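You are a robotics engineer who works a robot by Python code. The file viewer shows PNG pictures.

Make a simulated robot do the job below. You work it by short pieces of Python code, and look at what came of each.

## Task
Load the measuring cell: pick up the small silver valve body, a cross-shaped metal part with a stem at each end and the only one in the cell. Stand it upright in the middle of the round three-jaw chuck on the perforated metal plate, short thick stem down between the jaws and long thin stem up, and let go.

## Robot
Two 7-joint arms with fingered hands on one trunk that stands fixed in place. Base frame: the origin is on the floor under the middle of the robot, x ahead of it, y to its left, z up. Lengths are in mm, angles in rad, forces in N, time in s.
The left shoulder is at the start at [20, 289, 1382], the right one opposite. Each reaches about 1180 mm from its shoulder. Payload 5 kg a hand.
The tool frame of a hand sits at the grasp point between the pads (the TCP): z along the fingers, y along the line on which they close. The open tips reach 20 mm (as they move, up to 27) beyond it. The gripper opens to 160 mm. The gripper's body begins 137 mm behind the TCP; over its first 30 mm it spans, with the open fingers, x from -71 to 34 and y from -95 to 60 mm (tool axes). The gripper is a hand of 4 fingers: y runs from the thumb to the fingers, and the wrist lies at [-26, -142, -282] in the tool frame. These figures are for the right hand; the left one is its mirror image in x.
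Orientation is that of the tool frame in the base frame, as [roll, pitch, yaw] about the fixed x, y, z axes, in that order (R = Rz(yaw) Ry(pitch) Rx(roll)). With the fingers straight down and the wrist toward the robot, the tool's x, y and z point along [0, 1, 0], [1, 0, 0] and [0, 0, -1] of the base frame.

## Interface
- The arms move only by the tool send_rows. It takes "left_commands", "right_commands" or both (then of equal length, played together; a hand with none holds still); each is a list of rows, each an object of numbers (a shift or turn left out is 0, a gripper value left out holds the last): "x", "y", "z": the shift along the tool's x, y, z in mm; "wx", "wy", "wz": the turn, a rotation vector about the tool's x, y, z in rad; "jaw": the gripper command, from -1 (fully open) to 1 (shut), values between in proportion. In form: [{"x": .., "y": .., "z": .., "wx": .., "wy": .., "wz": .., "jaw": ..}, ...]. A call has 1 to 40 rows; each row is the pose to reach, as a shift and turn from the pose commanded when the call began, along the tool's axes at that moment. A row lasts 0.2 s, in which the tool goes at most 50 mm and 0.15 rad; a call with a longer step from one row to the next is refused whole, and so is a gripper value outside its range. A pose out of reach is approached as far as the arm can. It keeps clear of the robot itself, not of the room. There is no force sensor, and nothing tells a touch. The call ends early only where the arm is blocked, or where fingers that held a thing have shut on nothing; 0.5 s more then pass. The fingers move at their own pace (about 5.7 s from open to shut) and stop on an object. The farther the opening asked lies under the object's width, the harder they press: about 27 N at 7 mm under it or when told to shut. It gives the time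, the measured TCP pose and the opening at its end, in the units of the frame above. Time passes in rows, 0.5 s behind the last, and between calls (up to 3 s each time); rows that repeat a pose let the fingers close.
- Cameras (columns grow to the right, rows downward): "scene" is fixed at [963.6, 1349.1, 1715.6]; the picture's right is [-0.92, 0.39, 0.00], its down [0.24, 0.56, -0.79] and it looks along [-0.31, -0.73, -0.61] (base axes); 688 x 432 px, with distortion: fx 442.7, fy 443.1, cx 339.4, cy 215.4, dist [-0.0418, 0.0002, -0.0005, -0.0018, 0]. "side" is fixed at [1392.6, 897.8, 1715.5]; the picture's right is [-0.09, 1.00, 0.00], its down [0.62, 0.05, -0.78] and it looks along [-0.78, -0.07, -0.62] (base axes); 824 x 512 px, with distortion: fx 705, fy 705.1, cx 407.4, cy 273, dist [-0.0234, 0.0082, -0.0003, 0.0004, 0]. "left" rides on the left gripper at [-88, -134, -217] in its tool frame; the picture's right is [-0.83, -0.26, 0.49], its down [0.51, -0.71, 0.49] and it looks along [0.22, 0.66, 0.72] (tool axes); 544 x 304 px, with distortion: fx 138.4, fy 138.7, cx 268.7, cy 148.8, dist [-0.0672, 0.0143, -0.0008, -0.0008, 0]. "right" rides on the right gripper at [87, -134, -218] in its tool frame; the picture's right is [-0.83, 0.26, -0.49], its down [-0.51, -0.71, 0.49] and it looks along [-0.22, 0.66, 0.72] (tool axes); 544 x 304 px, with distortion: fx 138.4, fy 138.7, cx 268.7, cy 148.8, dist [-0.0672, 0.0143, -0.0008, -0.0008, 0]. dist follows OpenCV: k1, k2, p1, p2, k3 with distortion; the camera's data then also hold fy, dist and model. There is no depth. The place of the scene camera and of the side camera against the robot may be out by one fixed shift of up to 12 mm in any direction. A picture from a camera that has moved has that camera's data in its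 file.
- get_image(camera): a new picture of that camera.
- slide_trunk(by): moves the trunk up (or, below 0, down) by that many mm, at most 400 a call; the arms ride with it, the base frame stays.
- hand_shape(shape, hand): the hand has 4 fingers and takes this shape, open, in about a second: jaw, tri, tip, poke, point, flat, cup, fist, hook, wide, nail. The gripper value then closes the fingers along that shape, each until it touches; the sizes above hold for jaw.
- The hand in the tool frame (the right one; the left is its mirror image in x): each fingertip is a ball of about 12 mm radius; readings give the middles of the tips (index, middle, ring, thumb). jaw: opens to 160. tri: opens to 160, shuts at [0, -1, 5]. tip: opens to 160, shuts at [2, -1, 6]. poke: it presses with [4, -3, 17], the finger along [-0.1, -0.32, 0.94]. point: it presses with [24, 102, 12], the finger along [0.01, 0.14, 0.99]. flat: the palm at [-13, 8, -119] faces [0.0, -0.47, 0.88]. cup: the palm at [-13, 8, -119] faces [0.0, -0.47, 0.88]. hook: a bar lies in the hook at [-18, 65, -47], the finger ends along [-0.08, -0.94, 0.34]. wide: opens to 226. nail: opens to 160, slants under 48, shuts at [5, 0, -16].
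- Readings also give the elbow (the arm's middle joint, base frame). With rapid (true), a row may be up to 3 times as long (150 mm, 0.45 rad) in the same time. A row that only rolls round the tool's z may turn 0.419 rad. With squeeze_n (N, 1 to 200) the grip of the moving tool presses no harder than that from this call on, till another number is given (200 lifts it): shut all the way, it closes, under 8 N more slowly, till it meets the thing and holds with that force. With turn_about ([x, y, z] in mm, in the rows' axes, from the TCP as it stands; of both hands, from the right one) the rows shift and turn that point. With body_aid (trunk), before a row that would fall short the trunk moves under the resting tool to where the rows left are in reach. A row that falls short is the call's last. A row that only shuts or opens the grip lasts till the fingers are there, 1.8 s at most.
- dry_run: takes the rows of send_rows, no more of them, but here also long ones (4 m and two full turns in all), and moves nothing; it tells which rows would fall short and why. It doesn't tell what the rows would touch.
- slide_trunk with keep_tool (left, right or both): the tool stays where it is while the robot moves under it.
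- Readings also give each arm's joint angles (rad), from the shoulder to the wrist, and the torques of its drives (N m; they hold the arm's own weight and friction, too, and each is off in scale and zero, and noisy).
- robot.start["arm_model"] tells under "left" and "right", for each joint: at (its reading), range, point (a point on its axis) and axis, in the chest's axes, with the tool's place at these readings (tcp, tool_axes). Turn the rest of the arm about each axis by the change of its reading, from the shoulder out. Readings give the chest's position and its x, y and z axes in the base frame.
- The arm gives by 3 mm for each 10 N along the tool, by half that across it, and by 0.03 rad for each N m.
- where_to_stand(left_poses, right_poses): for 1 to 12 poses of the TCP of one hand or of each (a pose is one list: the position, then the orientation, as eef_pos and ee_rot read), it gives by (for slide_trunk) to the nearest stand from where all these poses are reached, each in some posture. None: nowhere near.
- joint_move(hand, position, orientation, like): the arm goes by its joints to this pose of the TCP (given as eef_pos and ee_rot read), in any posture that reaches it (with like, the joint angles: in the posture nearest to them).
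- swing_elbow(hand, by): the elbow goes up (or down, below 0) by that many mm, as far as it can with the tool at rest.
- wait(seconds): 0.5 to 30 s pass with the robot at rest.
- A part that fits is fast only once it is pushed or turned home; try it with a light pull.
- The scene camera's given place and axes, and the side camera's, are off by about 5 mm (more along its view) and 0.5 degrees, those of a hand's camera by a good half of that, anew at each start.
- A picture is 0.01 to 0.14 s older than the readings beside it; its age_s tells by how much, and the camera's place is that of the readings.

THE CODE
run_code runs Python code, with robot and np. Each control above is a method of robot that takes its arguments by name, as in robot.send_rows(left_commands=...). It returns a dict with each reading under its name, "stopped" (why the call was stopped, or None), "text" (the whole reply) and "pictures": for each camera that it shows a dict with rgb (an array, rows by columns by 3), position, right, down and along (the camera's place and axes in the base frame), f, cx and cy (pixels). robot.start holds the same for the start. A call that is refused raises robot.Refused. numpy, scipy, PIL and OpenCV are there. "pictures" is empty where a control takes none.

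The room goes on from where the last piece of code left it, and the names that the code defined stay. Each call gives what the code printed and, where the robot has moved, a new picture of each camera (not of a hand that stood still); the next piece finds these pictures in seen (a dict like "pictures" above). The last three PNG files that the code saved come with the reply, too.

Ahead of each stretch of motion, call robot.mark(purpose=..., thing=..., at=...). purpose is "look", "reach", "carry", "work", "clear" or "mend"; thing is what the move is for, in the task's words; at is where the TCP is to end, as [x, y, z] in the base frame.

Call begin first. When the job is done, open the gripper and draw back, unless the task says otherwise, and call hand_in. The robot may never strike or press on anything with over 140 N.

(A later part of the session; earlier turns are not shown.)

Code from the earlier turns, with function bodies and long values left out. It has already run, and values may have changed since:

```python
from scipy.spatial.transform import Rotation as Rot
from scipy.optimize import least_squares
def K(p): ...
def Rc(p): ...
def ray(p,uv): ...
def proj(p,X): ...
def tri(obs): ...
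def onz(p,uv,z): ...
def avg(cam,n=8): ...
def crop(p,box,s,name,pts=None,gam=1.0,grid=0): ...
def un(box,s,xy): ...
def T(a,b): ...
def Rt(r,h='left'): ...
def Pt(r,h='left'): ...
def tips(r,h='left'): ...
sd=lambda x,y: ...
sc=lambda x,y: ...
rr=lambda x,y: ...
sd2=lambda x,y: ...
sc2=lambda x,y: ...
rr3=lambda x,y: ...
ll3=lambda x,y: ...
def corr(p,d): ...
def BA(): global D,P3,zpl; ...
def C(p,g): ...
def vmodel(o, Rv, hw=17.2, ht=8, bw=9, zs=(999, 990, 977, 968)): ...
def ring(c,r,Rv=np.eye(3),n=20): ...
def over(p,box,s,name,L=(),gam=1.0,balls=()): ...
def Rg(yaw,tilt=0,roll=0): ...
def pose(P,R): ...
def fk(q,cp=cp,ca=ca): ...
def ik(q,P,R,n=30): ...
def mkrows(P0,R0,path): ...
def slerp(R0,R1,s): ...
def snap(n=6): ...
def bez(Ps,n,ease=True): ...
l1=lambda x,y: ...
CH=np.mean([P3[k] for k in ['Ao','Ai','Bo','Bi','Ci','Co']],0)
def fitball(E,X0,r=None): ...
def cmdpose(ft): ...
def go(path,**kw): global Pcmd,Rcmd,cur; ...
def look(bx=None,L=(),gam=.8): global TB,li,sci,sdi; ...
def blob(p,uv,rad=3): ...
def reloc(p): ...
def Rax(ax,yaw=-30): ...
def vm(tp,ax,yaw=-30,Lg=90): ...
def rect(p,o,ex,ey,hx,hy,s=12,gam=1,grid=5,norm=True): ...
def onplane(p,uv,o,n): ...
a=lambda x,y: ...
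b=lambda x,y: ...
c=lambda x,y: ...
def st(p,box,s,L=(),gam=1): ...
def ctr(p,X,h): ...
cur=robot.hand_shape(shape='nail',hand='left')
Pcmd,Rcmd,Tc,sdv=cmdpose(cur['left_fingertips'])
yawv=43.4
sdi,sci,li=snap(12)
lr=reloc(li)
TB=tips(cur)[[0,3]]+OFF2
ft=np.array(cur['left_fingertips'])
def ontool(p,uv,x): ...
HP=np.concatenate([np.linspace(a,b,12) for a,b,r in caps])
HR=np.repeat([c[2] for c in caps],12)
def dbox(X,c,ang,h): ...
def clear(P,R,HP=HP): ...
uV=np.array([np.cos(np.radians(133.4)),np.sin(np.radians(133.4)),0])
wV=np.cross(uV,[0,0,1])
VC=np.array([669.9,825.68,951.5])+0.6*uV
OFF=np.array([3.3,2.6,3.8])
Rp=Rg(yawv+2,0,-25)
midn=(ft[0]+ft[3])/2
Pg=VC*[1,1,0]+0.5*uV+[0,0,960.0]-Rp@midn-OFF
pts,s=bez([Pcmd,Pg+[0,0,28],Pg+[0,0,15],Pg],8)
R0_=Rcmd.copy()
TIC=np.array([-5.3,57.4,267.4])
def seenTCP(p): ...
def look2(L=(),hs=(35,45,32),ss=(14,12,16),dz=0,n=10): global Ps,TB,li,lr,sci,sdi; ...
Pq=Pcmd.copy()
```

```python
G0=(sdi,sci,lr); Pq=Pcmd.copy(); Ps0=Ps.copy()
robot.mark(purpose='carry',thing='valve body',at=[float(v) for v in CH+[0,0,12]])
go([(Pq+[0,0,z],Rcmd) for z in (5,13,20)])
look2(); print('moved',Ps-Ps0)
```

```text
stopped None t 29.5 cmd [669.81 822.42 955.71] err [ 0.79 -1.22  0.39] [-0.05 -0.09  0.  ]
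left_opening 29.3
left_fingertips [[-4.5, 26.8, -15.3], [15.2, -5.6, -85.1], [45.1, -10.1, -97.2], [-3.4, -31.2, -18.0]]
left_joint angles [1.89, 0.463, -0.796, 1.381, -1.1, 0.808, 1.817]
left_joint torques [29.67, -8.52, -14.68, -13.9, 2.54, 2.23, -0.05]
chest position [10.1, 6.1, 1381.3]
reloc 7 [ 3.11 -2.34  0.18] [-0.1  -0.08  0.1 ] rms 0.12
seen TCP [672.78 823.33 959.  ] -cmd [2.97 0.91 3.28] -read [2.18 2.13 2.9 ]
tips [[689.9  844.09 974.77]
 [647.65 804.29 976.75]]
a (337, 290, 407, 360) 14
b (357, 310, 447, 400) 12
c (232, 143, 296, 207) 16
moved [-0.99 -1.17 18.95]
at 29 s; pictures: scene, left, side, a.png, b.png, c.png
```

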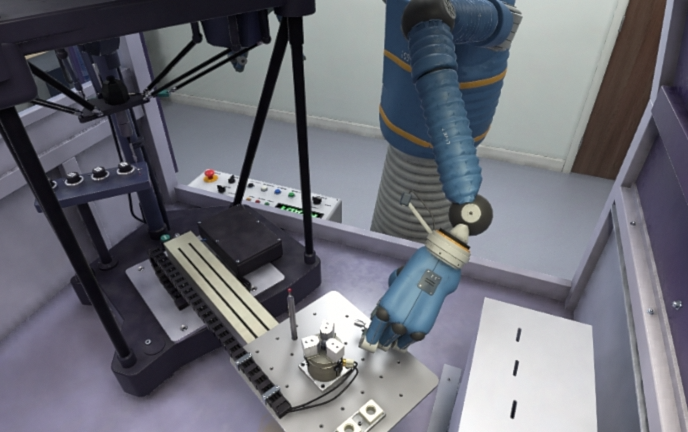

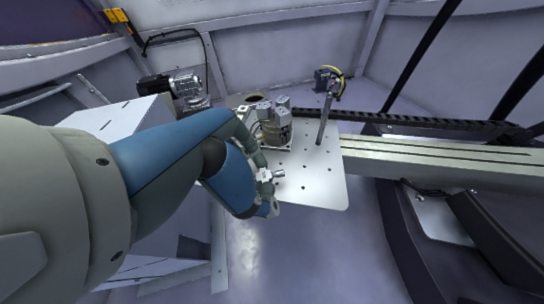

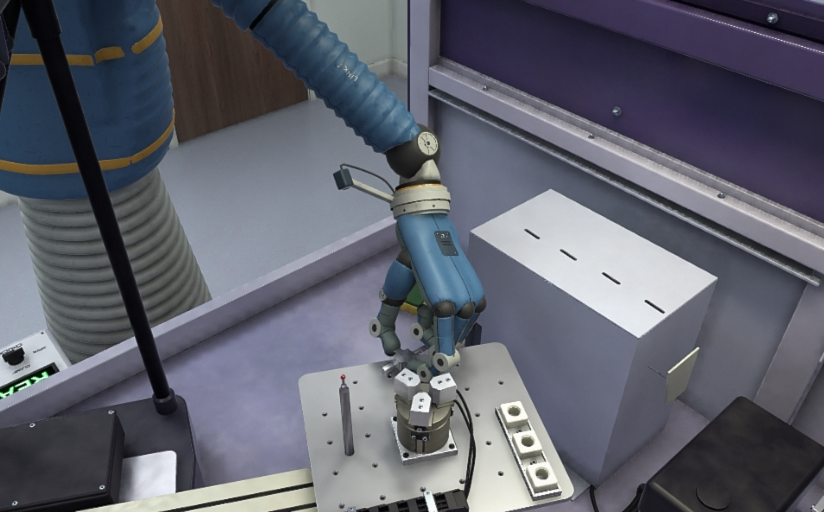

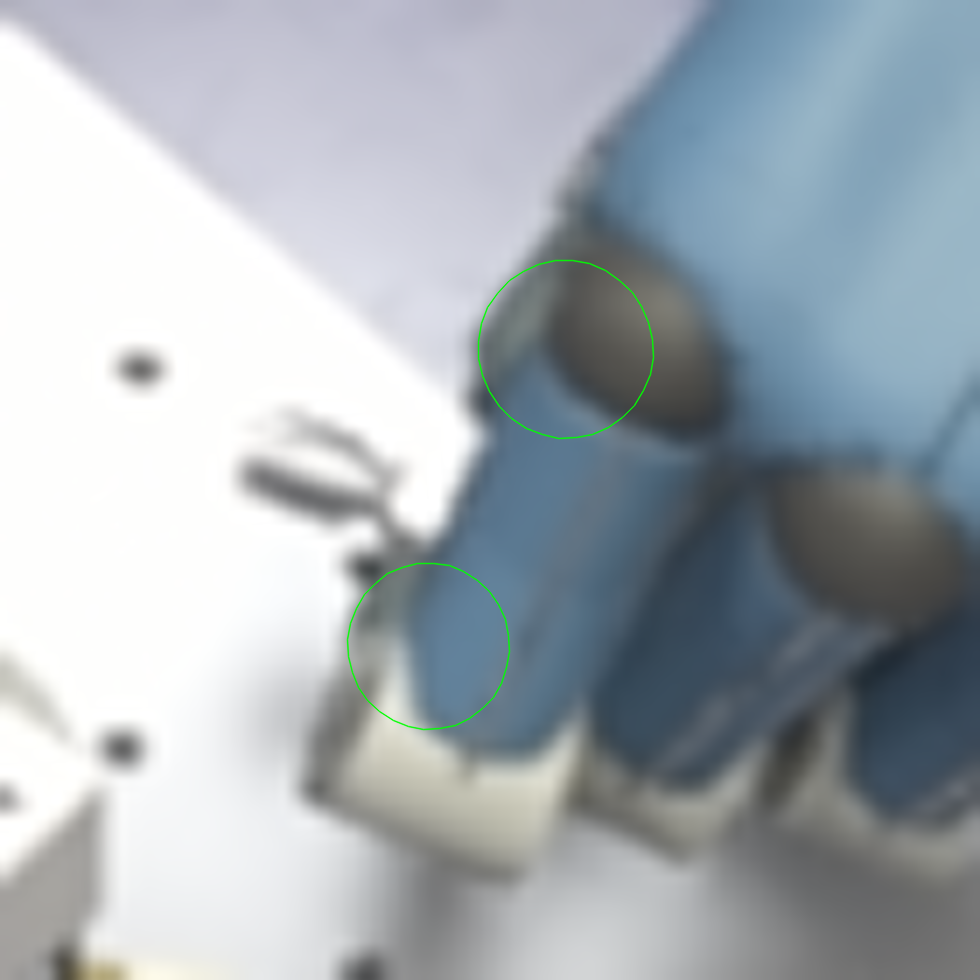

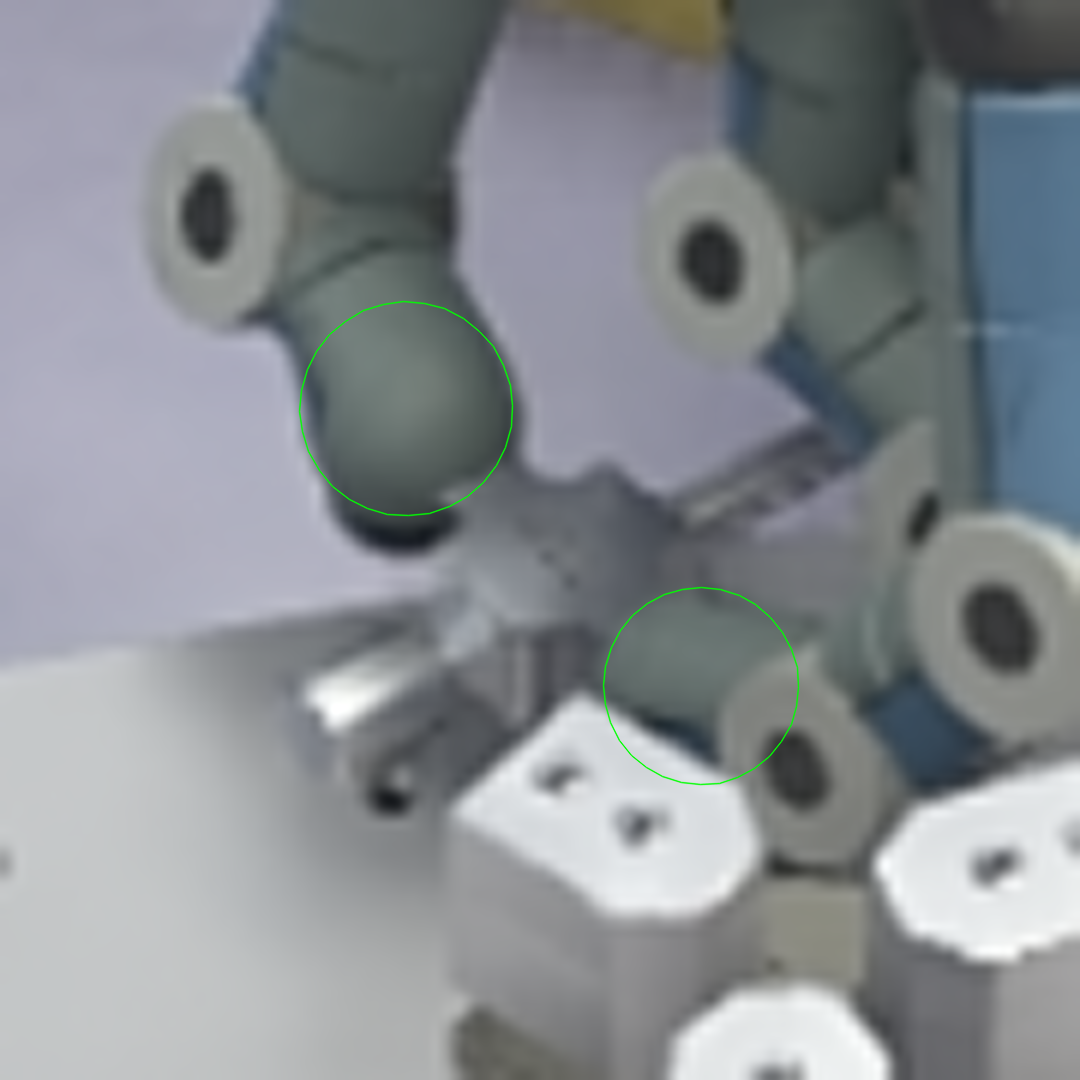

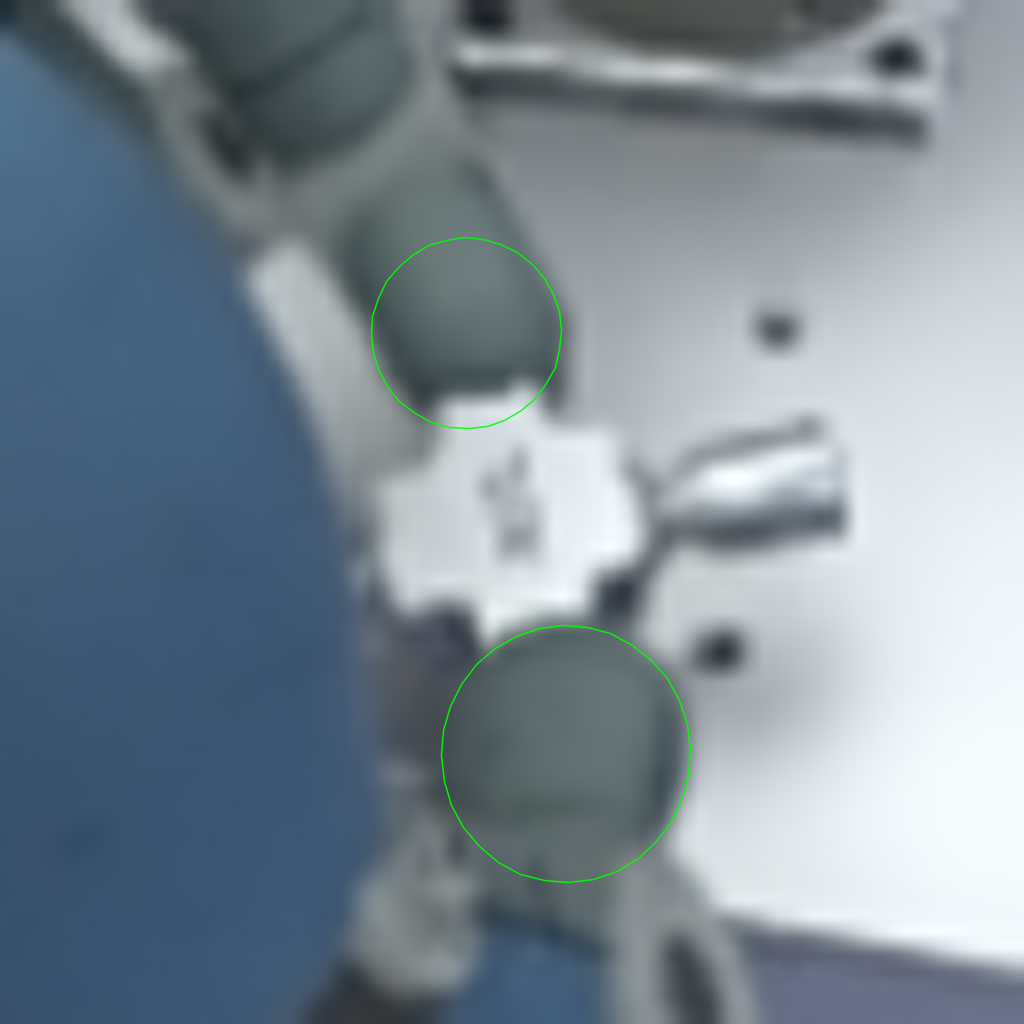

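```python
G1=(sdi,sci,lr)
def shift(p,q,box):
    a=np.asarray(p['rgb']).mean(2).astype(np.float32); b=np.asarray(q['rgb']).mean(2).astype(np.float32)
    yy,xx=np.mgrid[box[1]:box[3],box[0]:box[2]].astype(np.float32); A=a[box[1]:box[3],box[0]:box[2]]
    from scipy.ndimage import map_coordinates
    f=lambda v:(v[2]*map_coordinates(b,[yy+v[1],xx+v[0]],order=3,output=float)+v[3]-A).ravel()
    return least_squares(f,[.01,.01,1,0],diff_step=None,jac='3-point',x_scale=[1,1,.1,10]).x if False else least_squares(lambda v:f(v-[10,10,0,0]),[10,10,1,0.1],diff_step=1e-3).x-[10,10,0,0]
print('cross',shift(G0[2],G1[2],(255,170,272,181)),'stem',shift(G0[2],G1[2],(274,168,287,178)),'thumb',shift(G0[2],G1[2],(268,186,280,204)))
cl=Rcmd.T@(VC-(Ps0+[0,0,1])); axl=Rcmd.T@uV; wl=Rcmd.T@wV; nl=Rcmd.T@[0,0,1]; print(cl,axl)
def Rval(yaw,pitch):
    # valve: arms along yaw, thin stem raised by pitch
    a=np.radians(yaw); w=np.array([np.cos(a),np.sin(a),0]); h=np.cross([0,0,1],w); t=np.radians(pitch); u=h*np.cos(t)+np.array([0,0,np.sin(t)])
    return np.c_[u,w,np.cross(u,w)]@np.c_[axl,wl,np.cross(axl,wl)].T
def clear2(P,R):
    o=clear(P,R); X=P+HP@R.T
    o['chuck']=round(float((dbox(X,CH-[0,0,70],18,[40,40,37])-HR).min()),1); o['plate']=round(float((X[:,2]-HR).min()-943),1)
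    Vp=P+(cl+np.linspace(-30,55,12)[:,None]*axl)@R.T; d=Vp-CH
    o['v-chuck']=round(float(np.min(np.hypot(np.maximum(np.linalg.norm(d[:,:2],axis=1)-44,0),np.maximum(d[:,2],0)))-7),1); o['v-plate']=round(Vp[:,2].min()-7-943,1)
    return o
OFF=np.array([3.0,1.5,3.8])
c0=Pcmd+OFF+Rcmd@cl; cH=CH+[0,0,36+14]
N=21; pts,s=bez([c0,c0+[0,30,95],cH+[-75,15,30],cH],N)
path=[]; prev=Rcmd
for p,x in zip(pts,s):
    R=Rval(43.4+(-64-43.4)*(0.75*x+0.25*x*x),90*(1-(1-x)**1.5)); P=p-R@cl
    print(p,round(Rot.from_matrix(prev.T@R).magnitude(),3),clear2(P,R)); prev=R; path.append((P-OFF,R))
print(robot.dry_run(left_commands=mkrows(Pcmd,Rcmd,path))['text'])
```

```text
cross [  0.04  -0.02   1.1  -28.46] stem [  0.24  -0.08   1.04 -17.01] thumb [-0.2   2.88  0.97  6.13]
[ -0.62  -1.86 -11.24] [ 0.91  0.03 -0.42]
[668.53 826.04 971.55] 0.021 {'probe': (131.0, 1), 'box': (70.6, 7), 'jaw': (29.5, 2), 'chuck': 9.0, 'plate': 21.4, 'v-chuck': 66.5, 'v-plate': np.float64(21.0)}
[668.6  827.54 976.3 ] 0.062 {'probe': (129.2, 1), 'box': (78.0, 7), 'jaw': (26.0, 2), 'chuck': 7.9, 'plate': 26.1, 'v-chuck': 66.6, 'v-plate': np.float64(24.2)}
[668.89 830.06 984.22] 0.103 {'probe': (126.1, 1), 'box': (90.8, 7), 'jaw': (20.9, 2), 'chuck': 7.4, 'plate': 33.9, 'v-chuck': 66.8, 'v-plate': np.float64(29.5)}
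[669.71 833.6  995.29] 0.142 {'probe': (119.8, 2), 'box': (109.9, 7), 'jaw': (15.9, 2), 'chuck': 8.3, 'plate': 44.8, 'v-chuck': 66.8, 'v-plate': np.float64(37.1)}
[ 671.38  837.85 1008.49] 0.169 {'probe': (105.3, 2), 'box': (127.5, 11), 'jaw': (15.0, 2), 'chuck': 10.6, 'plate': 57.6, 'v-chuck': 66.4, 'v-plate': np.float64(46.4)}
[ 673.86  842.08 1021.57] 0.167 {'probe': (91.2, 2), 'box': (133.6, 11), 'jaw': (14.3, 1), 'chuck': 15.5, 'plate': 70.2, 'v-chuck': 65.1, 'v-plate': np.float64(56.0)}
[ 677.26  846.27 1034.45] 0.165 {'probe': (79.2, 2), 'box': (142.5, 11), 'jaw': (12.5, 1), 'chuck': 24.2, 'plate': 82.6, 'v-chuck': 62.7, 'v-plate': np.float64(65.8)}
[ 681.71  850.37 1047.04] 0.163 {'probe': (69.3, 2), 'box': (149.6, 4), 'jaw': (13.1, 1), 'chuck': 34.2, 'plate': 94.6, 'v-chuck': 58.6, 'v-plate': np.float64(75.6)}
[ 687.36  854.32 1059.18] 0.162 {'probe': (61.2, 2), 'box': (146.4, 4), 'jaw': (16.2, 1), 'chuck': 44.4, 'plate': 106.1, 'v-chuck': 53.4, 'v-plate': np.float64(85.5)}
[ 694.38  858.03 1070.66] 0.16 {'probe': (54.1, 2), 'box': (144.6, 4), 'jaw': (22.7, 1), 'chuck': 53.4, 'plate': 117.0, 'v-chuck': 47.8, 'v-plate': np.float64(95.1)}
[ 702.98  861.38 1081.14] 0.158 {'probe': (48.5, 2), 'box': (144.6, 4), 'jaw': (30.6, 1), 'chuck': 60.7, 'plate': 126.9, 'v-chuck': 41.1, 'v-plate': np.float64(104.1)}
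[ 713.26  864.17 1090.14] 0.157 {'probe': (44.5, 2), 'box': (146.3, 4), 'jaw': (38.2, 0), 'chuck': 67.7, 'plate': 135.3, 'v-chuck': 33.7, 'v-plate': np.float64(112.0)}
[ 725.18  866.17 1097.11] 0.155 {'probe': (41.2, 2), 'box': (149.8, 4), 'jaw': (42.2, 0), 'chuck': 73.6, 'plate': 141.7, 'v-chuck': 26.8, 'v-plate': np.float64(118.2)}
[ 738.36  867.21 1101.51] 0.154 {'probe': (38.0, 2), 'box': (151.2, 5), 'jaw': (44.7, 0), 'chuck': 77.6, 'plate': 145.7, 'v-chuck': 22.0, 'v-plate': np.float64(122.1)}
[ 752.21  867.2  1103.17] 0.152 {'probe': (34.4, 2), 'box': (124.4, 9), 'jaw': (45.9, 0), 'chuck': 78.8, 'plate': 146.9, 'v-chuck': 20.9, 'v-plate': np.float64(123.4)}
[ 764.35  866.4  1102.53] 0.132 {'probe': (29.9, 1), 'box': (95.3, 9), 'jaw': (45.1, 0), 'chuck': 76.5, 'plate': 145.9, 'v-chuck': 20.1, 'v-plate': np.float64(122.6)}
[ 774.1   865.29 1100.77] 0.107 {'probe': (25.7, 1), 'box': (73.0, 9), 'jaw': (43.2, 0), 'chuck': 74.5, 'plate': 143.9, 'v-chuck': 18.3, 'v-plate': np.float64(120.8)}
[ 781.51  864.18 1098.75] 0.083 {'probe': (22.4, 1), 'box': (58.4, 9), 'jaw': (39.7, 3), 'chuck': 72.4, 'plate': 137.3, 'v-chuck': 16.3, 'v-plate': np.float64(118.8)}
[ 786.7   863.27 1097.01] 0.059 {'probe': (20.1, 1), 'box': (50.4, 9), 'jaw': (37.5, 3), 'chuck': 70.5, 'plate': 133.2, 'v-chuck': 14.6, 'v-plate': np.float64(117.0)}
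[ 789.76  862.69 1095.86] 0.035 {'probe': (18.8, 1), 'box': (45.9, 9), 'jaw': (36.4, 3), 'chuck': 69.4, 'plate': 131.1, 'v-chuck': 13.4, 'v-plate': np.float64(115.9)}
[ 790.78  862.49 1095.45] 0.012 {'probe': (18.4, 1), 'box': (44.6, 9), 'jaw': (36.0, 3), 'chuck': 69.0, 'plate': 130.6, 'v-chuck': 13.0, 'v-plate': np.float64(115.5)}
every row is in reach
left fingertips at the last pose, as now bent (base frame): [[797.0, 833.0, 1090.0], [733.0, 840.0, 1136.0], [732.0, 844.0, 1169.0], [770.0, 883.0, 1091.0]]
at 29 s; pictures: scene, side
```

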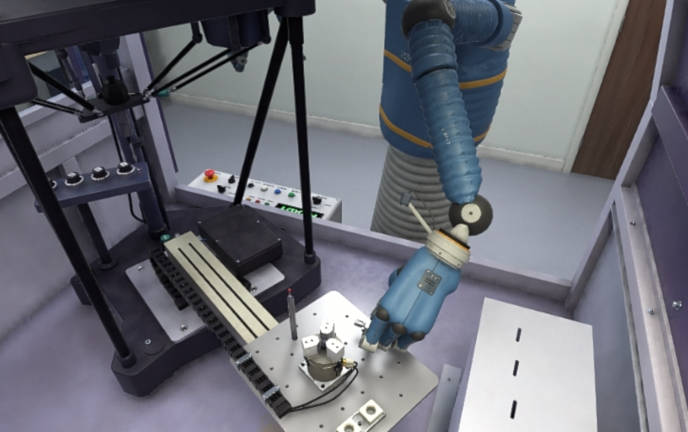

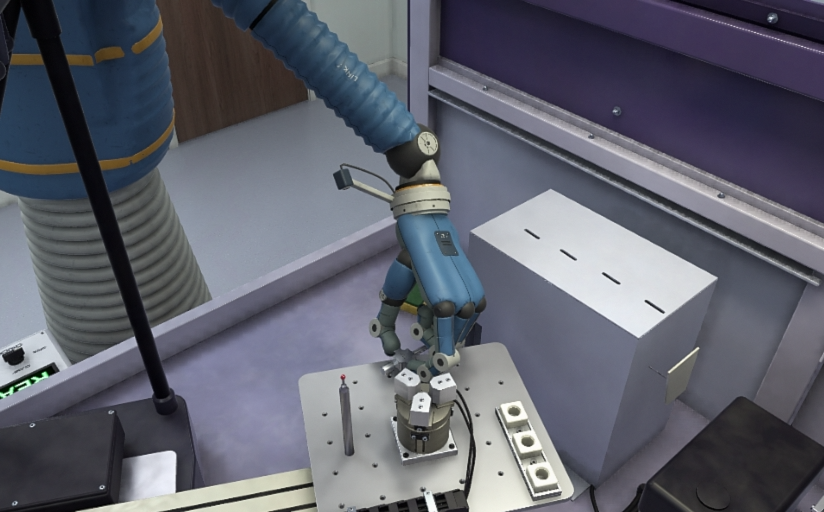

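```python
N=26; pts,s=bez([c0,c0+[-10,22,105],cH+[-80,15,30],cH],N)
path=[]; prev=Rcmd; mx=0; mj=99
for p,x in zip(pts,s):
    R=Rval(43.4+(-64-43.4)*(0.85*x+0.15*x*x),90*(1-(1-x)**1.3)); P=p-R@cl
    mx=max(mx,Rot.from_matrix(prev.T@R).magnitude()); mj=min(mj,clear(P,R)['jaw'][0]); prev=R; path.append((P-OFF,R))
print(mx,mj); assert mx<.15 and mj>15
robot.mark(purpose='carry',thing='valve body',at=[float(v) for v in path[-1][0]-[0,0,33]])
go(path)
look2(dz=-10,hs=(38,50,36),ss=(13,10,14)); G2=(sdi,sci,lr)
print('pred centre',Ps+Rcmd@cl,CH)
```

```text
0.13165635403392656 16.5
stopped None t 35.2 cmd [ 798.05  863.77 1087.54] err [-0.05 -0.97 -0.04] [-0.   -0.19  0.21]
left_opening 28.8
left_fingertips [[-4.5, 26.8, -15.3], [15.1, -4.7, -87.6], [44.2, -9.4, -98.2], [-4.2, -28.0, -17.1]]
left_joint angles [1.632, 0.447, -1.079, 1.045, -0.648, 1.518, -0.12]
left_joint torques [32.12, -0.63, -15.32, -9.79, 4.3, 2.6, 0.2]
chest position [10.5, 6.2, 1381.0]
reloc 15 [-0.62  1.16  1.04] [ 0.07 -0.05 -0.16] rms 0.32
seen TCP [ 801.53  863.86 1091.64] -cmd [3.48 0.1  4.11] -read [3.53 1.06 4.14]
tips [[ 799.06  832.95 1094.96]
 [ 773.68  881.55 1094.08]]
a (286, 282, 362, 358) 13
b (370, 312, 470, 412) 10
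c (233, 137, 305, 209) 14
pred centre [ 791.26  861.08 1095.76] [ 790.78  862.49 1045.45]
at 35 s; pictures: scene, left, side, a.png, b.png, c.png
```

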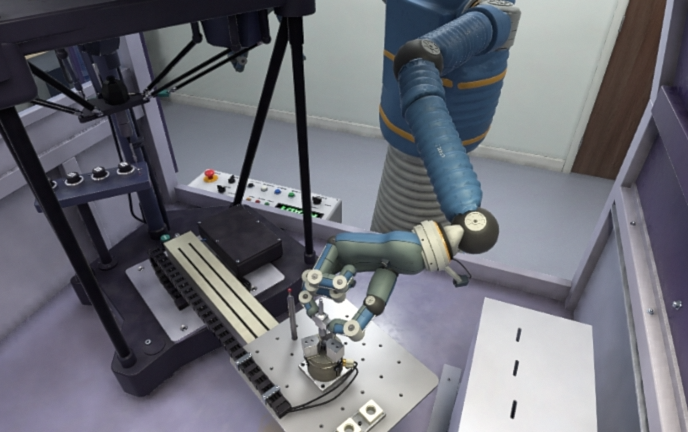

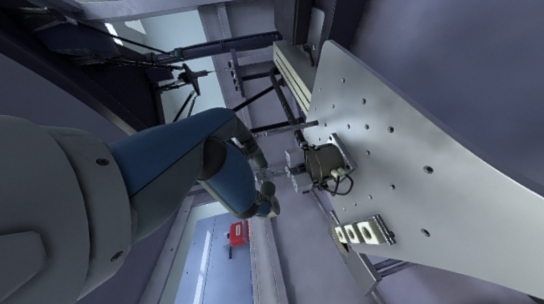

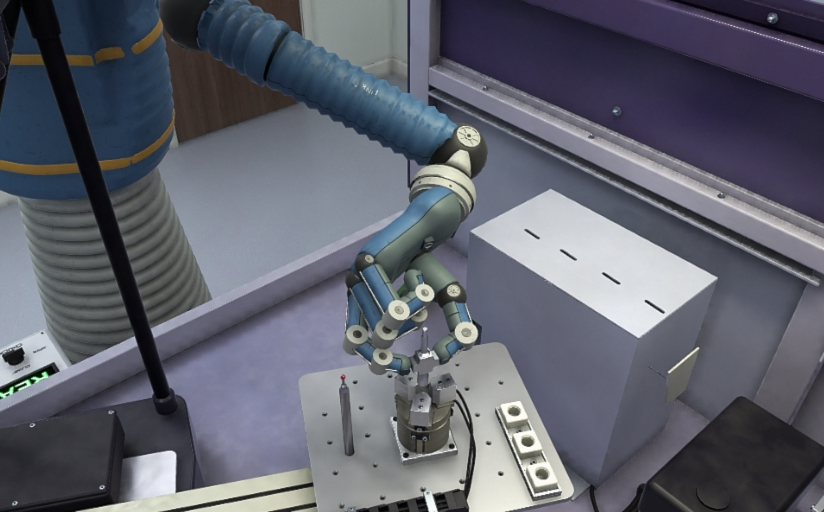

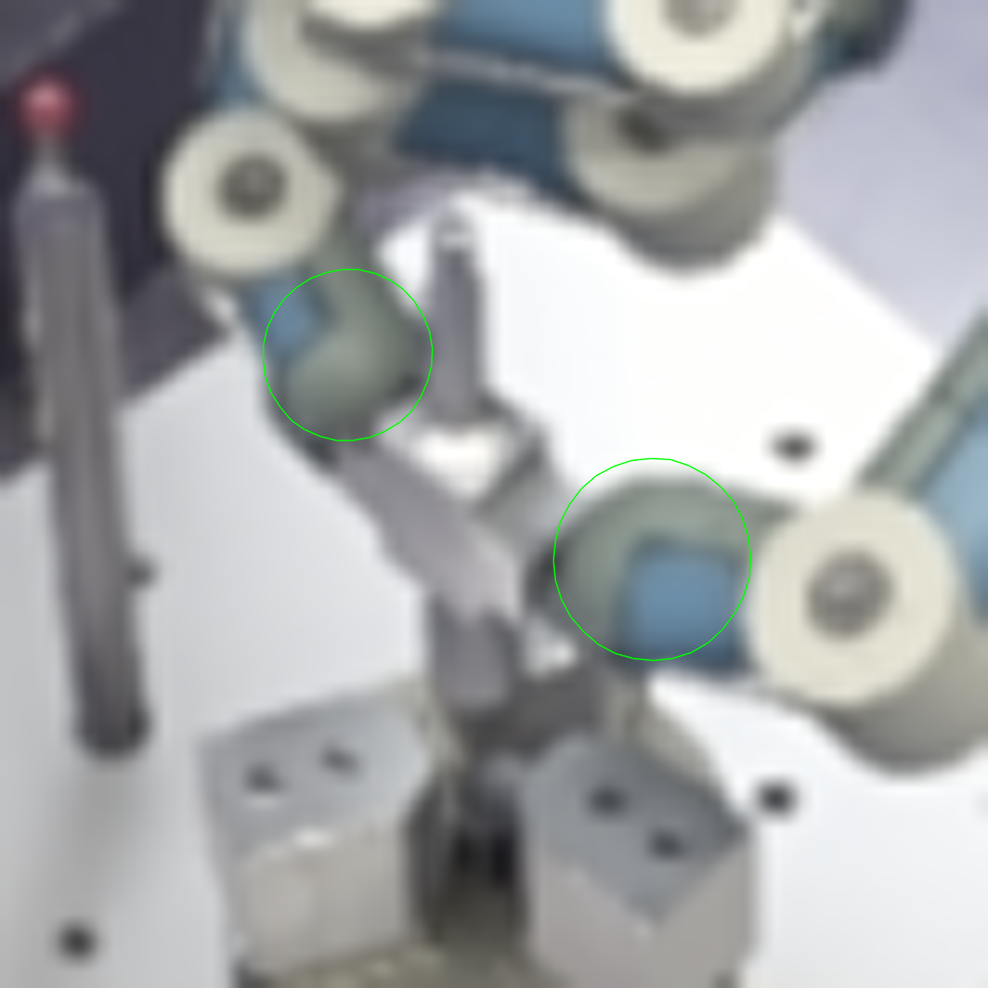

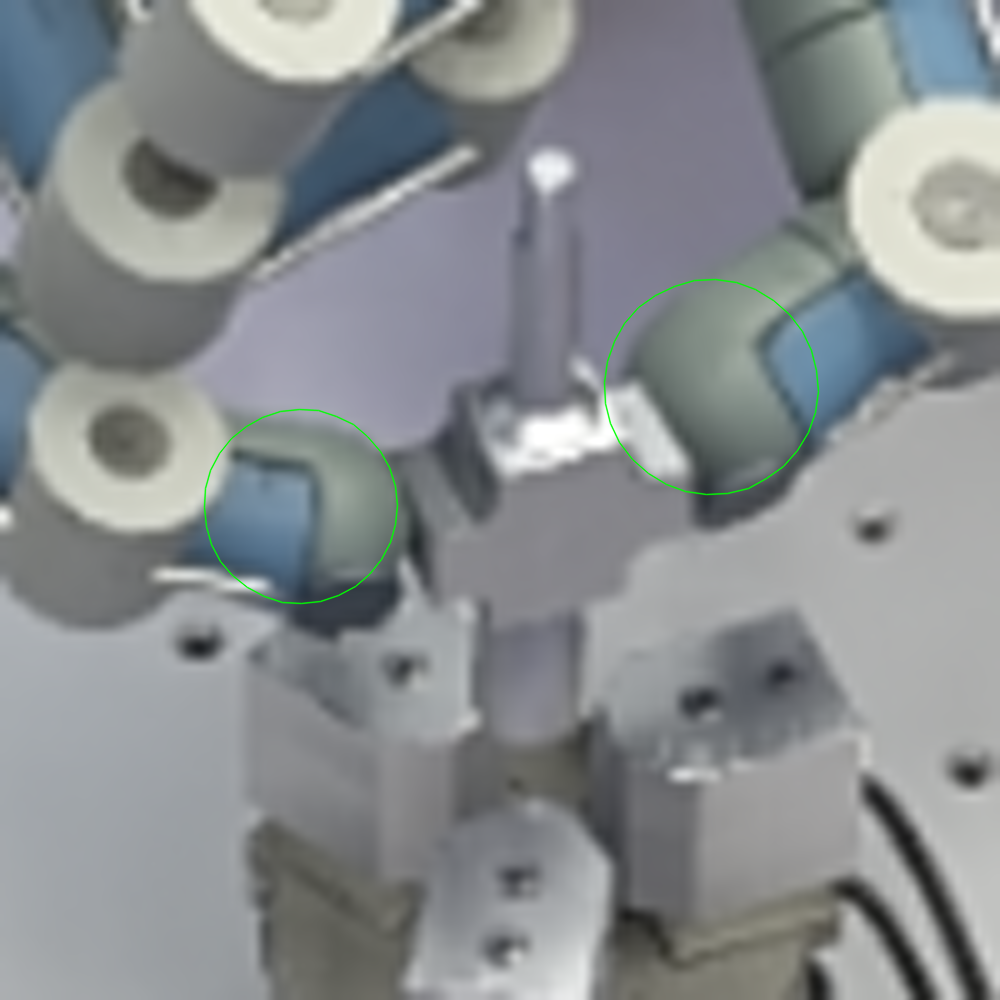

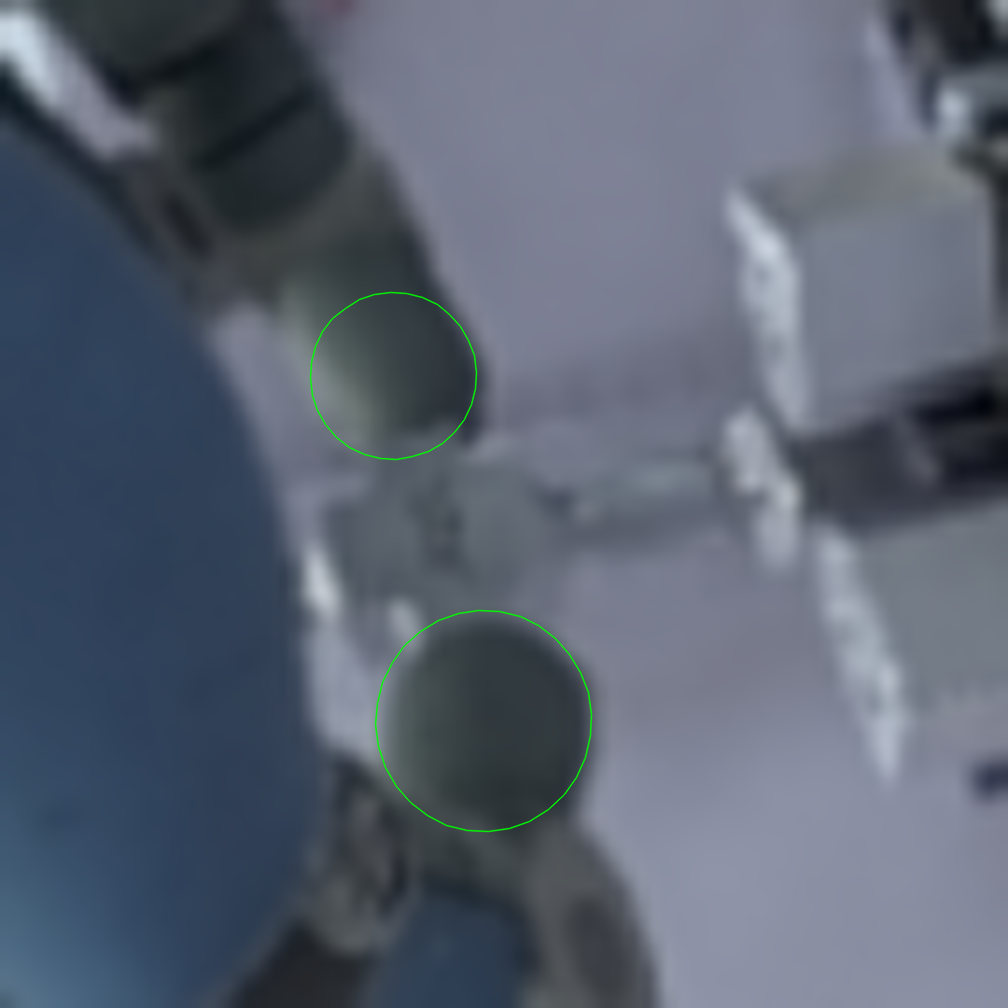

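```python
a=lambda x,y:(sci,un((286,282),13,(x,y))); b=lambda x,y:(sdi,un((370,312),10,(x,y))); c=lambda x,y:(lr,un((233,137),14,(x,y)))
tp,e=tri([a(455,232),b(550,168)]); print('tip',tp-CH,e)
bt,e=tri([a(472,675),b(527,707)]); print('bot',bt-CH,e,np.linalg.norm(tp-bt))
def vm(tp,ax,yaw):
    R=Rax(ax,yaw); z=R[:,2]; o=tp-57*z
    prof=[(-8.5,14.2),(8.5,14.2),(8.5,9),(11.5,5.7),(16.7,5.7),(16.7,-5.7),(11.5,-5.7),(8.5,-9),(8.5,-14.2),(-8.5,-14.2),(-8.5,-9),(-11.5,-5.7),(-16.7,-5.7),(-16.7,5.7),(-11.5,5.7),(-8.5,9)]
    L=np.array([[(prof[i][0],8.2,prof[i][1]),(prof[i-1][0],8.2,prof[i-1][1])] for i in range(len(prof))])@R.T+o
    return np.r_[L,ring(tp-93*z,6.8,R),ring(tp-77*z,6.8,R),ring(tp,2.6,R),[[tp,tp-93*z]]]
L=np.r_[vm(tp,tp-bt,-64),ring(CH,9.4),ring(CH-[0,0,20],6)]
for p,(bb,s_),n in zip((sci,sdi,lr),[((296,292,352,352),16),((395,320,455,410),12),((245,150,305,195),18)],'abc'): over(p,bb,s_,n+'.png',L=L,gam=.8)
```

```text
tip [  1.96  -0.33 101.7 ] [0.04, 0.04]
bot [ 1.64 -1.82  8.9 ] [0.22, 0.22] 92.8115361210181
at 35 s; pictures: a.png, b.png, c.png
```

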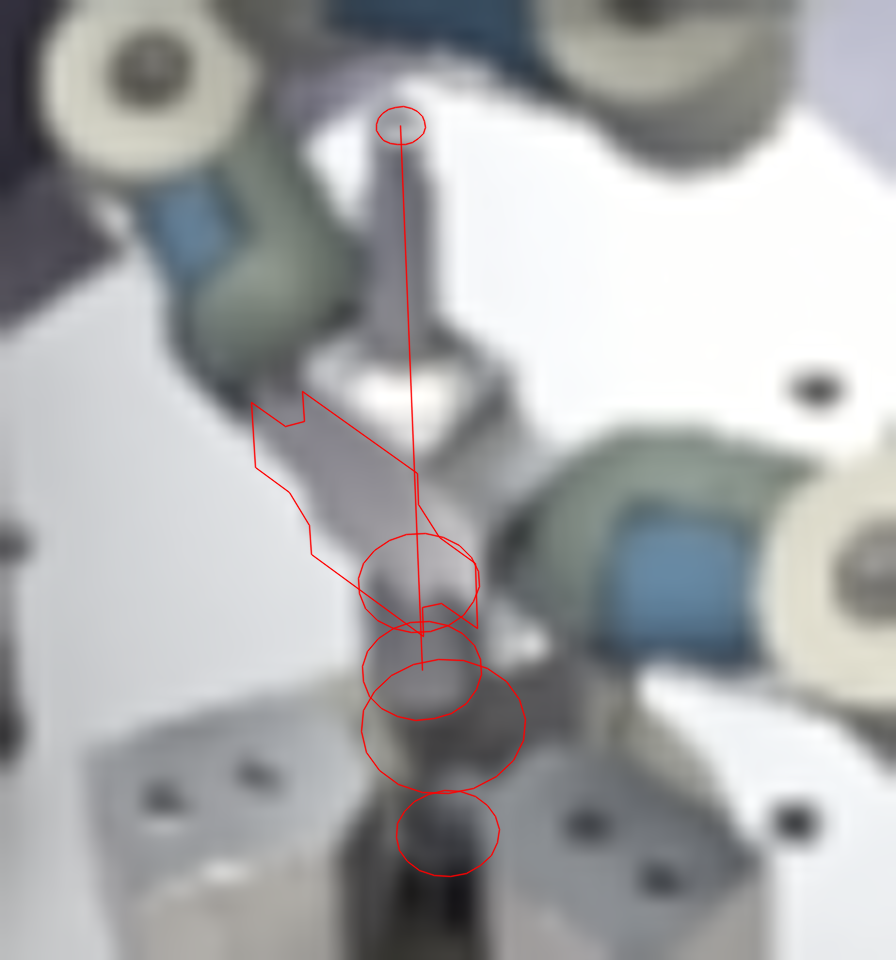

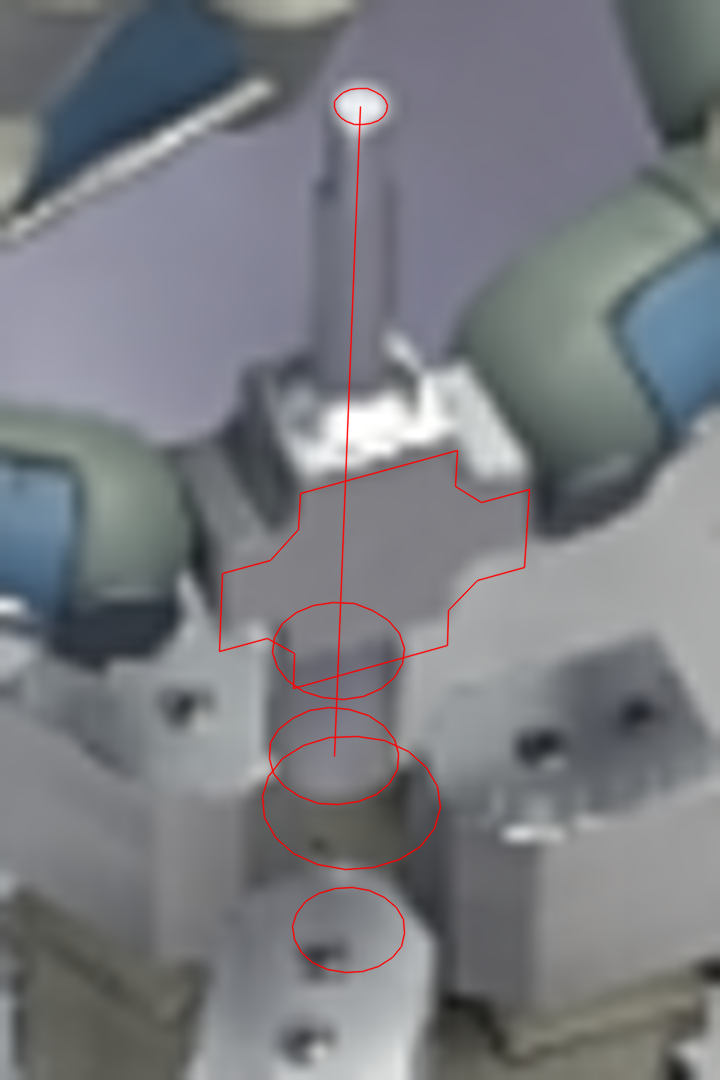

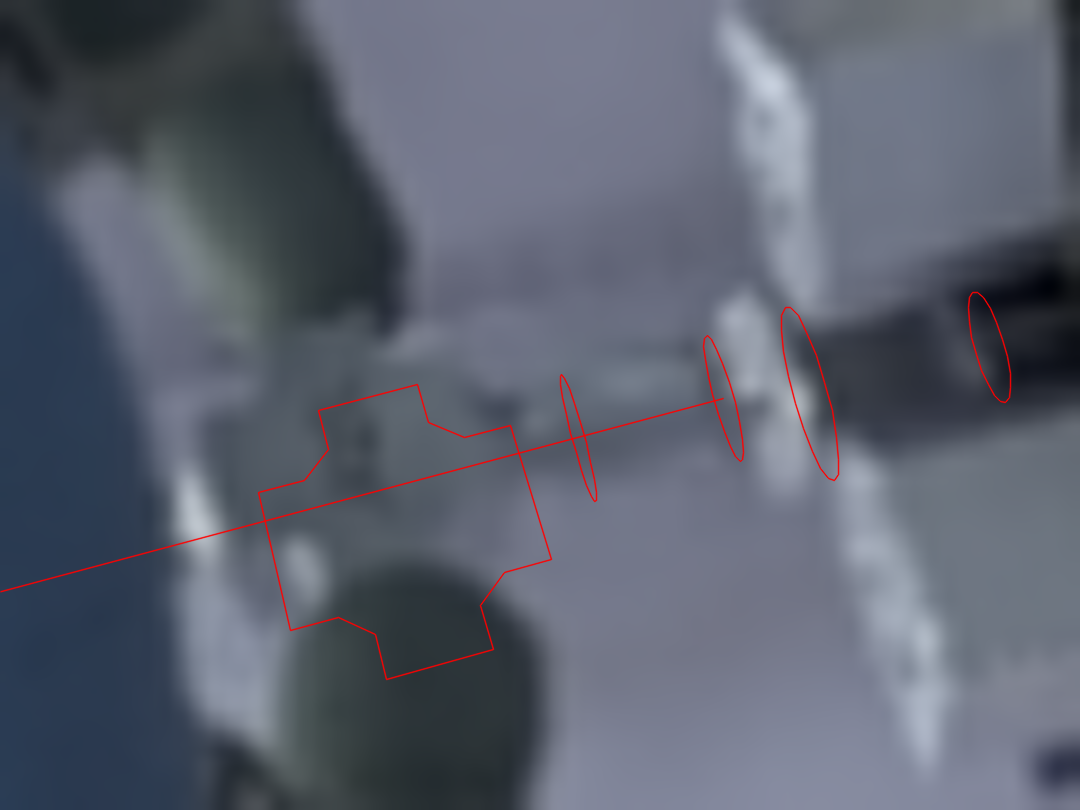

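```python
def place_move(tp,bt,goal,fr,lat=1.6,right=True):
    ax=(tp-bt)/np.linalg.norm(tp-bt); Rn=Rot.from_rotvec(np.cross(ax,[0,0,1])*(1 if right else 0)).as_matrix()@Rcmd
    bl=Rcmd.T@(bt-Pcmd); d=goal-bt; path=[]
    for f in fr:
        g=min(1,f*lat); R=slerp(Rcmd,Rn,g); path.append((bt+d*[g,g,f]-R@bl,R))
    return path
robot.mark(purpose='carry',thing='valve body',at=[float(v) for v in Pcmd+[-1.7,1.8,-28]])
go(place_move(tp,bt,CH+[0,0,2],(.3,.65,.9,1)))
def view(L=()):
    global sdi,sci,li,lr
    sdi,sci,li=snap(10); lr=reloc(li); draw(L)
VB=[((296,296,352,356),16),((395,325,455,415),12),((245,150,305,195),18)]
def draw(L):
    for p,(bb,s_),n in zip((sci,sdi,lr),VB,'abc'): over(p,bb,s_,n+'.png',L=L,gam=.8)
a=lambda x,y:(sci,un(*VB[0],(x,y))); b=lambda x,y:(sdi,un(*VB[1],(x,y))); c=lambda x,y:(lr,un(*VB[2],(x,y)))
view(np.r_[ring(CH+[0,0,2],6.8),ring(CH+[0,0,95],2.6)])
```

```text
stopped None t 36.3 cmd [ 796.3   865.05 1080.7 ] err [ 1.1  -0.75  0.7 ] [-0.15 -0.28  0.1 ]
left_opening 29.0
left_fingertips [[-4.5, 26.8, -15.3], [15.4, -6.6, -83.6], [44.9, -8.9, -97.2], [-4.2, -28.0, -17.1]]
left_joint angles [1.621, 0.449, -1.072, 1.047, -0.637, 1.517, -0.143]
left_joint torques [31.67, -0.96, -15.72, -9.34, 4.18, 2.63, 0.19]
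chest position [10.6, 6.1, 1381.0]
reloc 16 [-0.01  2.27  1.57] [ 0.07 -0.13 -0.21] rms 0.28
at 36 s; pictures: scene, left, side, a.png, b.png, c.png
```

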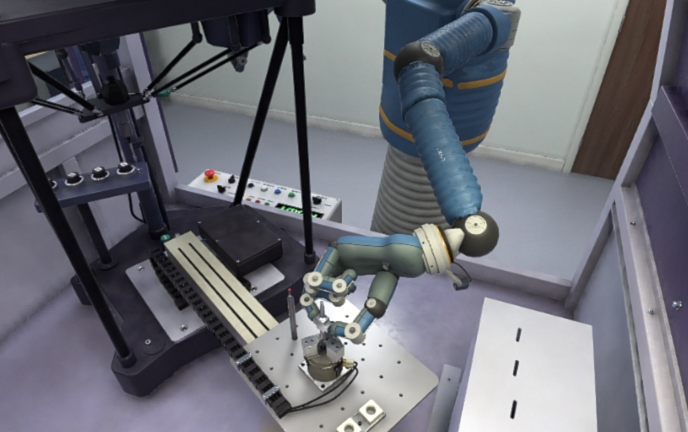

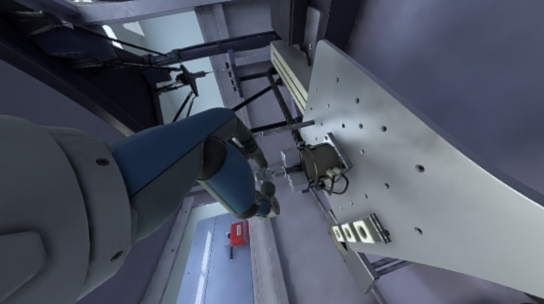

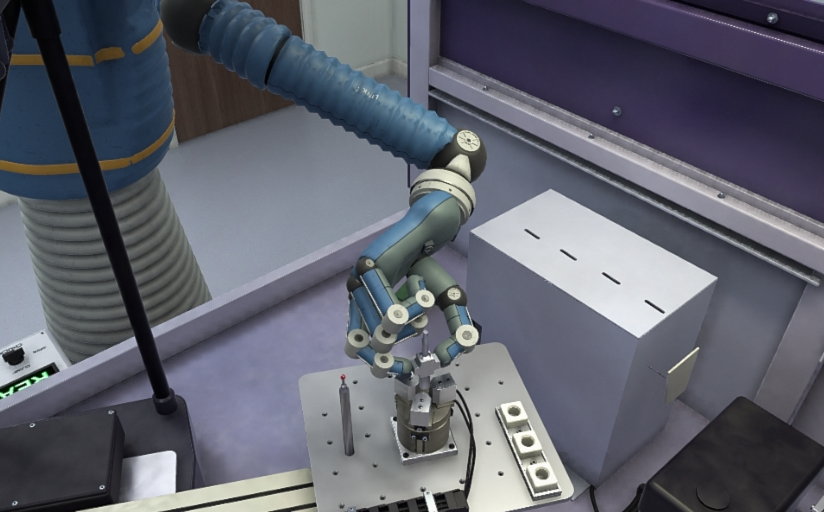

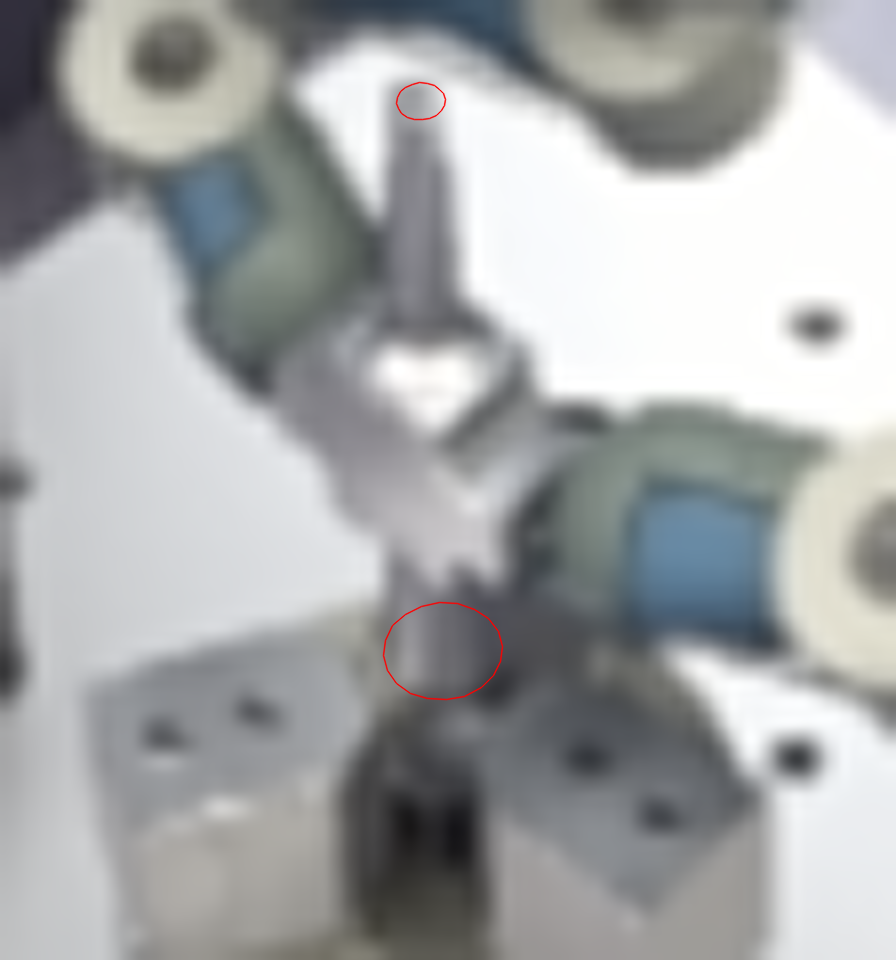

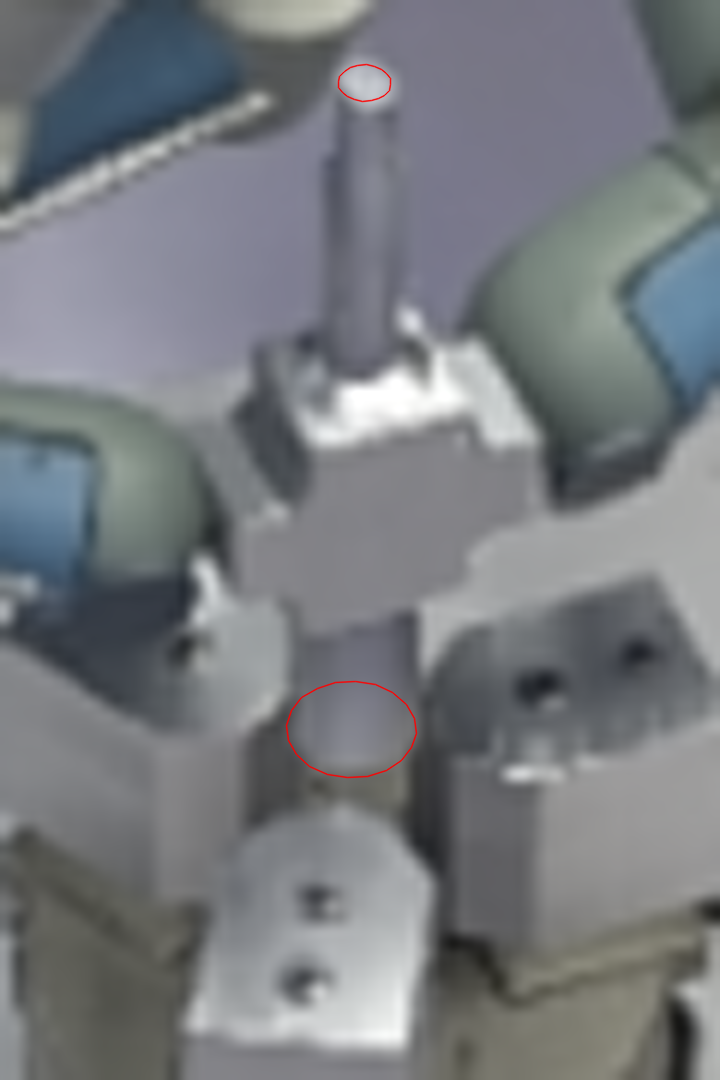

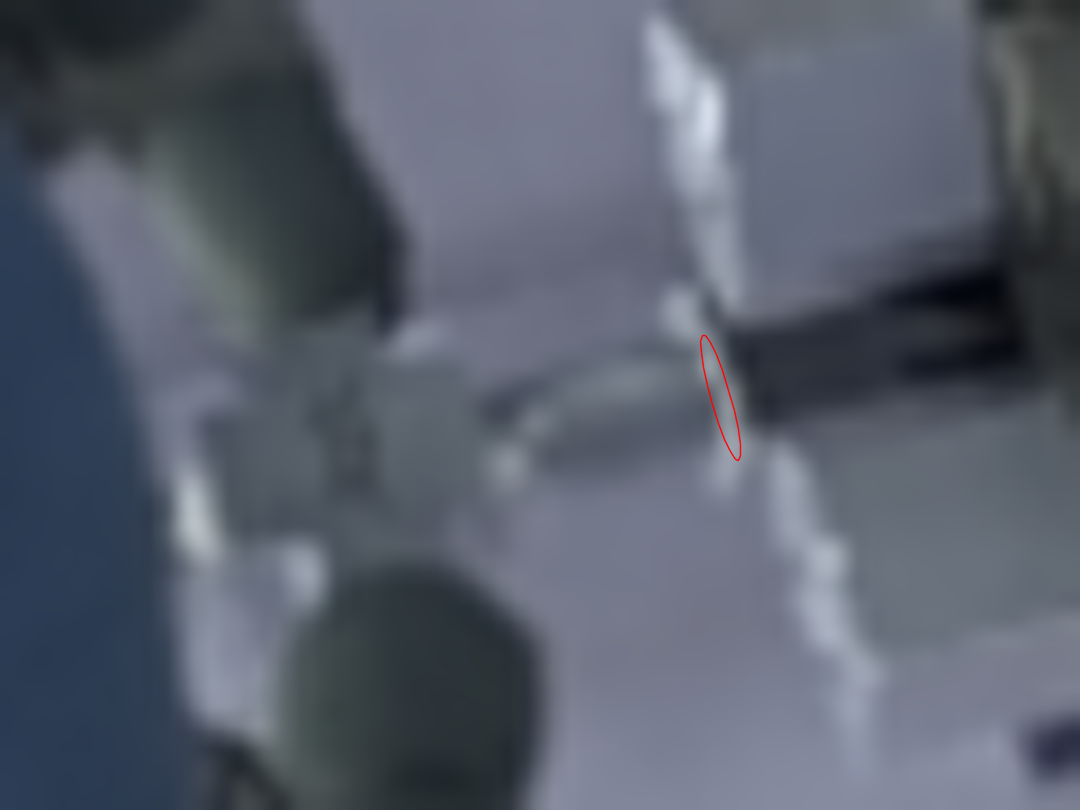

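```python
tp,e=tri([a(415,100),b(366,82)]); print(tp-CH,e); G3=(sdi,sci,lr)
Pq=Pcmd.copy()
robot.mark(purpose='carry',thing='valve body',at=[float(v) for v in Pq+[0,0,-21.5]])
go([(Pq+[-.3,-.2,-z],Rcmd) for z in (2,6,10.5,15,18,20.2,21.5)])
view(np.r_[ring(CH+[0,0,0],6.8),ring(CH+[0,0,74],2.6)])
print('slip',shift(G3[2],lr,(254,168,274,184)))
```

```text
[ 0.68  0.24 95.72] [0.02, 0.02]
stopped None t 38.1 cmd [ 796.    864.85 1059.2 ] err [-0.1  -0.45  0.3 ] [-0.15 -0.28  0.1 ]
left_opening 29.3
left_fingertips [[-4.5, 26.8, -15.3], [15.4, -6.6, -83.6], [46.0, -8.5, -95.3], [-2.5, -29.1, -16.3]]
left_joint angles [1.587, 0.459, -1.047, 1.021, -0.625, 1.504, -0.159]
left_joint torques [29.95, 0.09, -13.8, -8.92, 3.57, 2.45, 0.34]
chest position [10.0, 5.7, 1381.0]
reloc 14 [0.26 0.86 2.85] [ 0.3  -0.17 -0.23] rms 0.27
slip [-0.35  0.47  0.88 14.12]
at 38 s; pictures: scene, left, side, a.png, b.png, c.png
```

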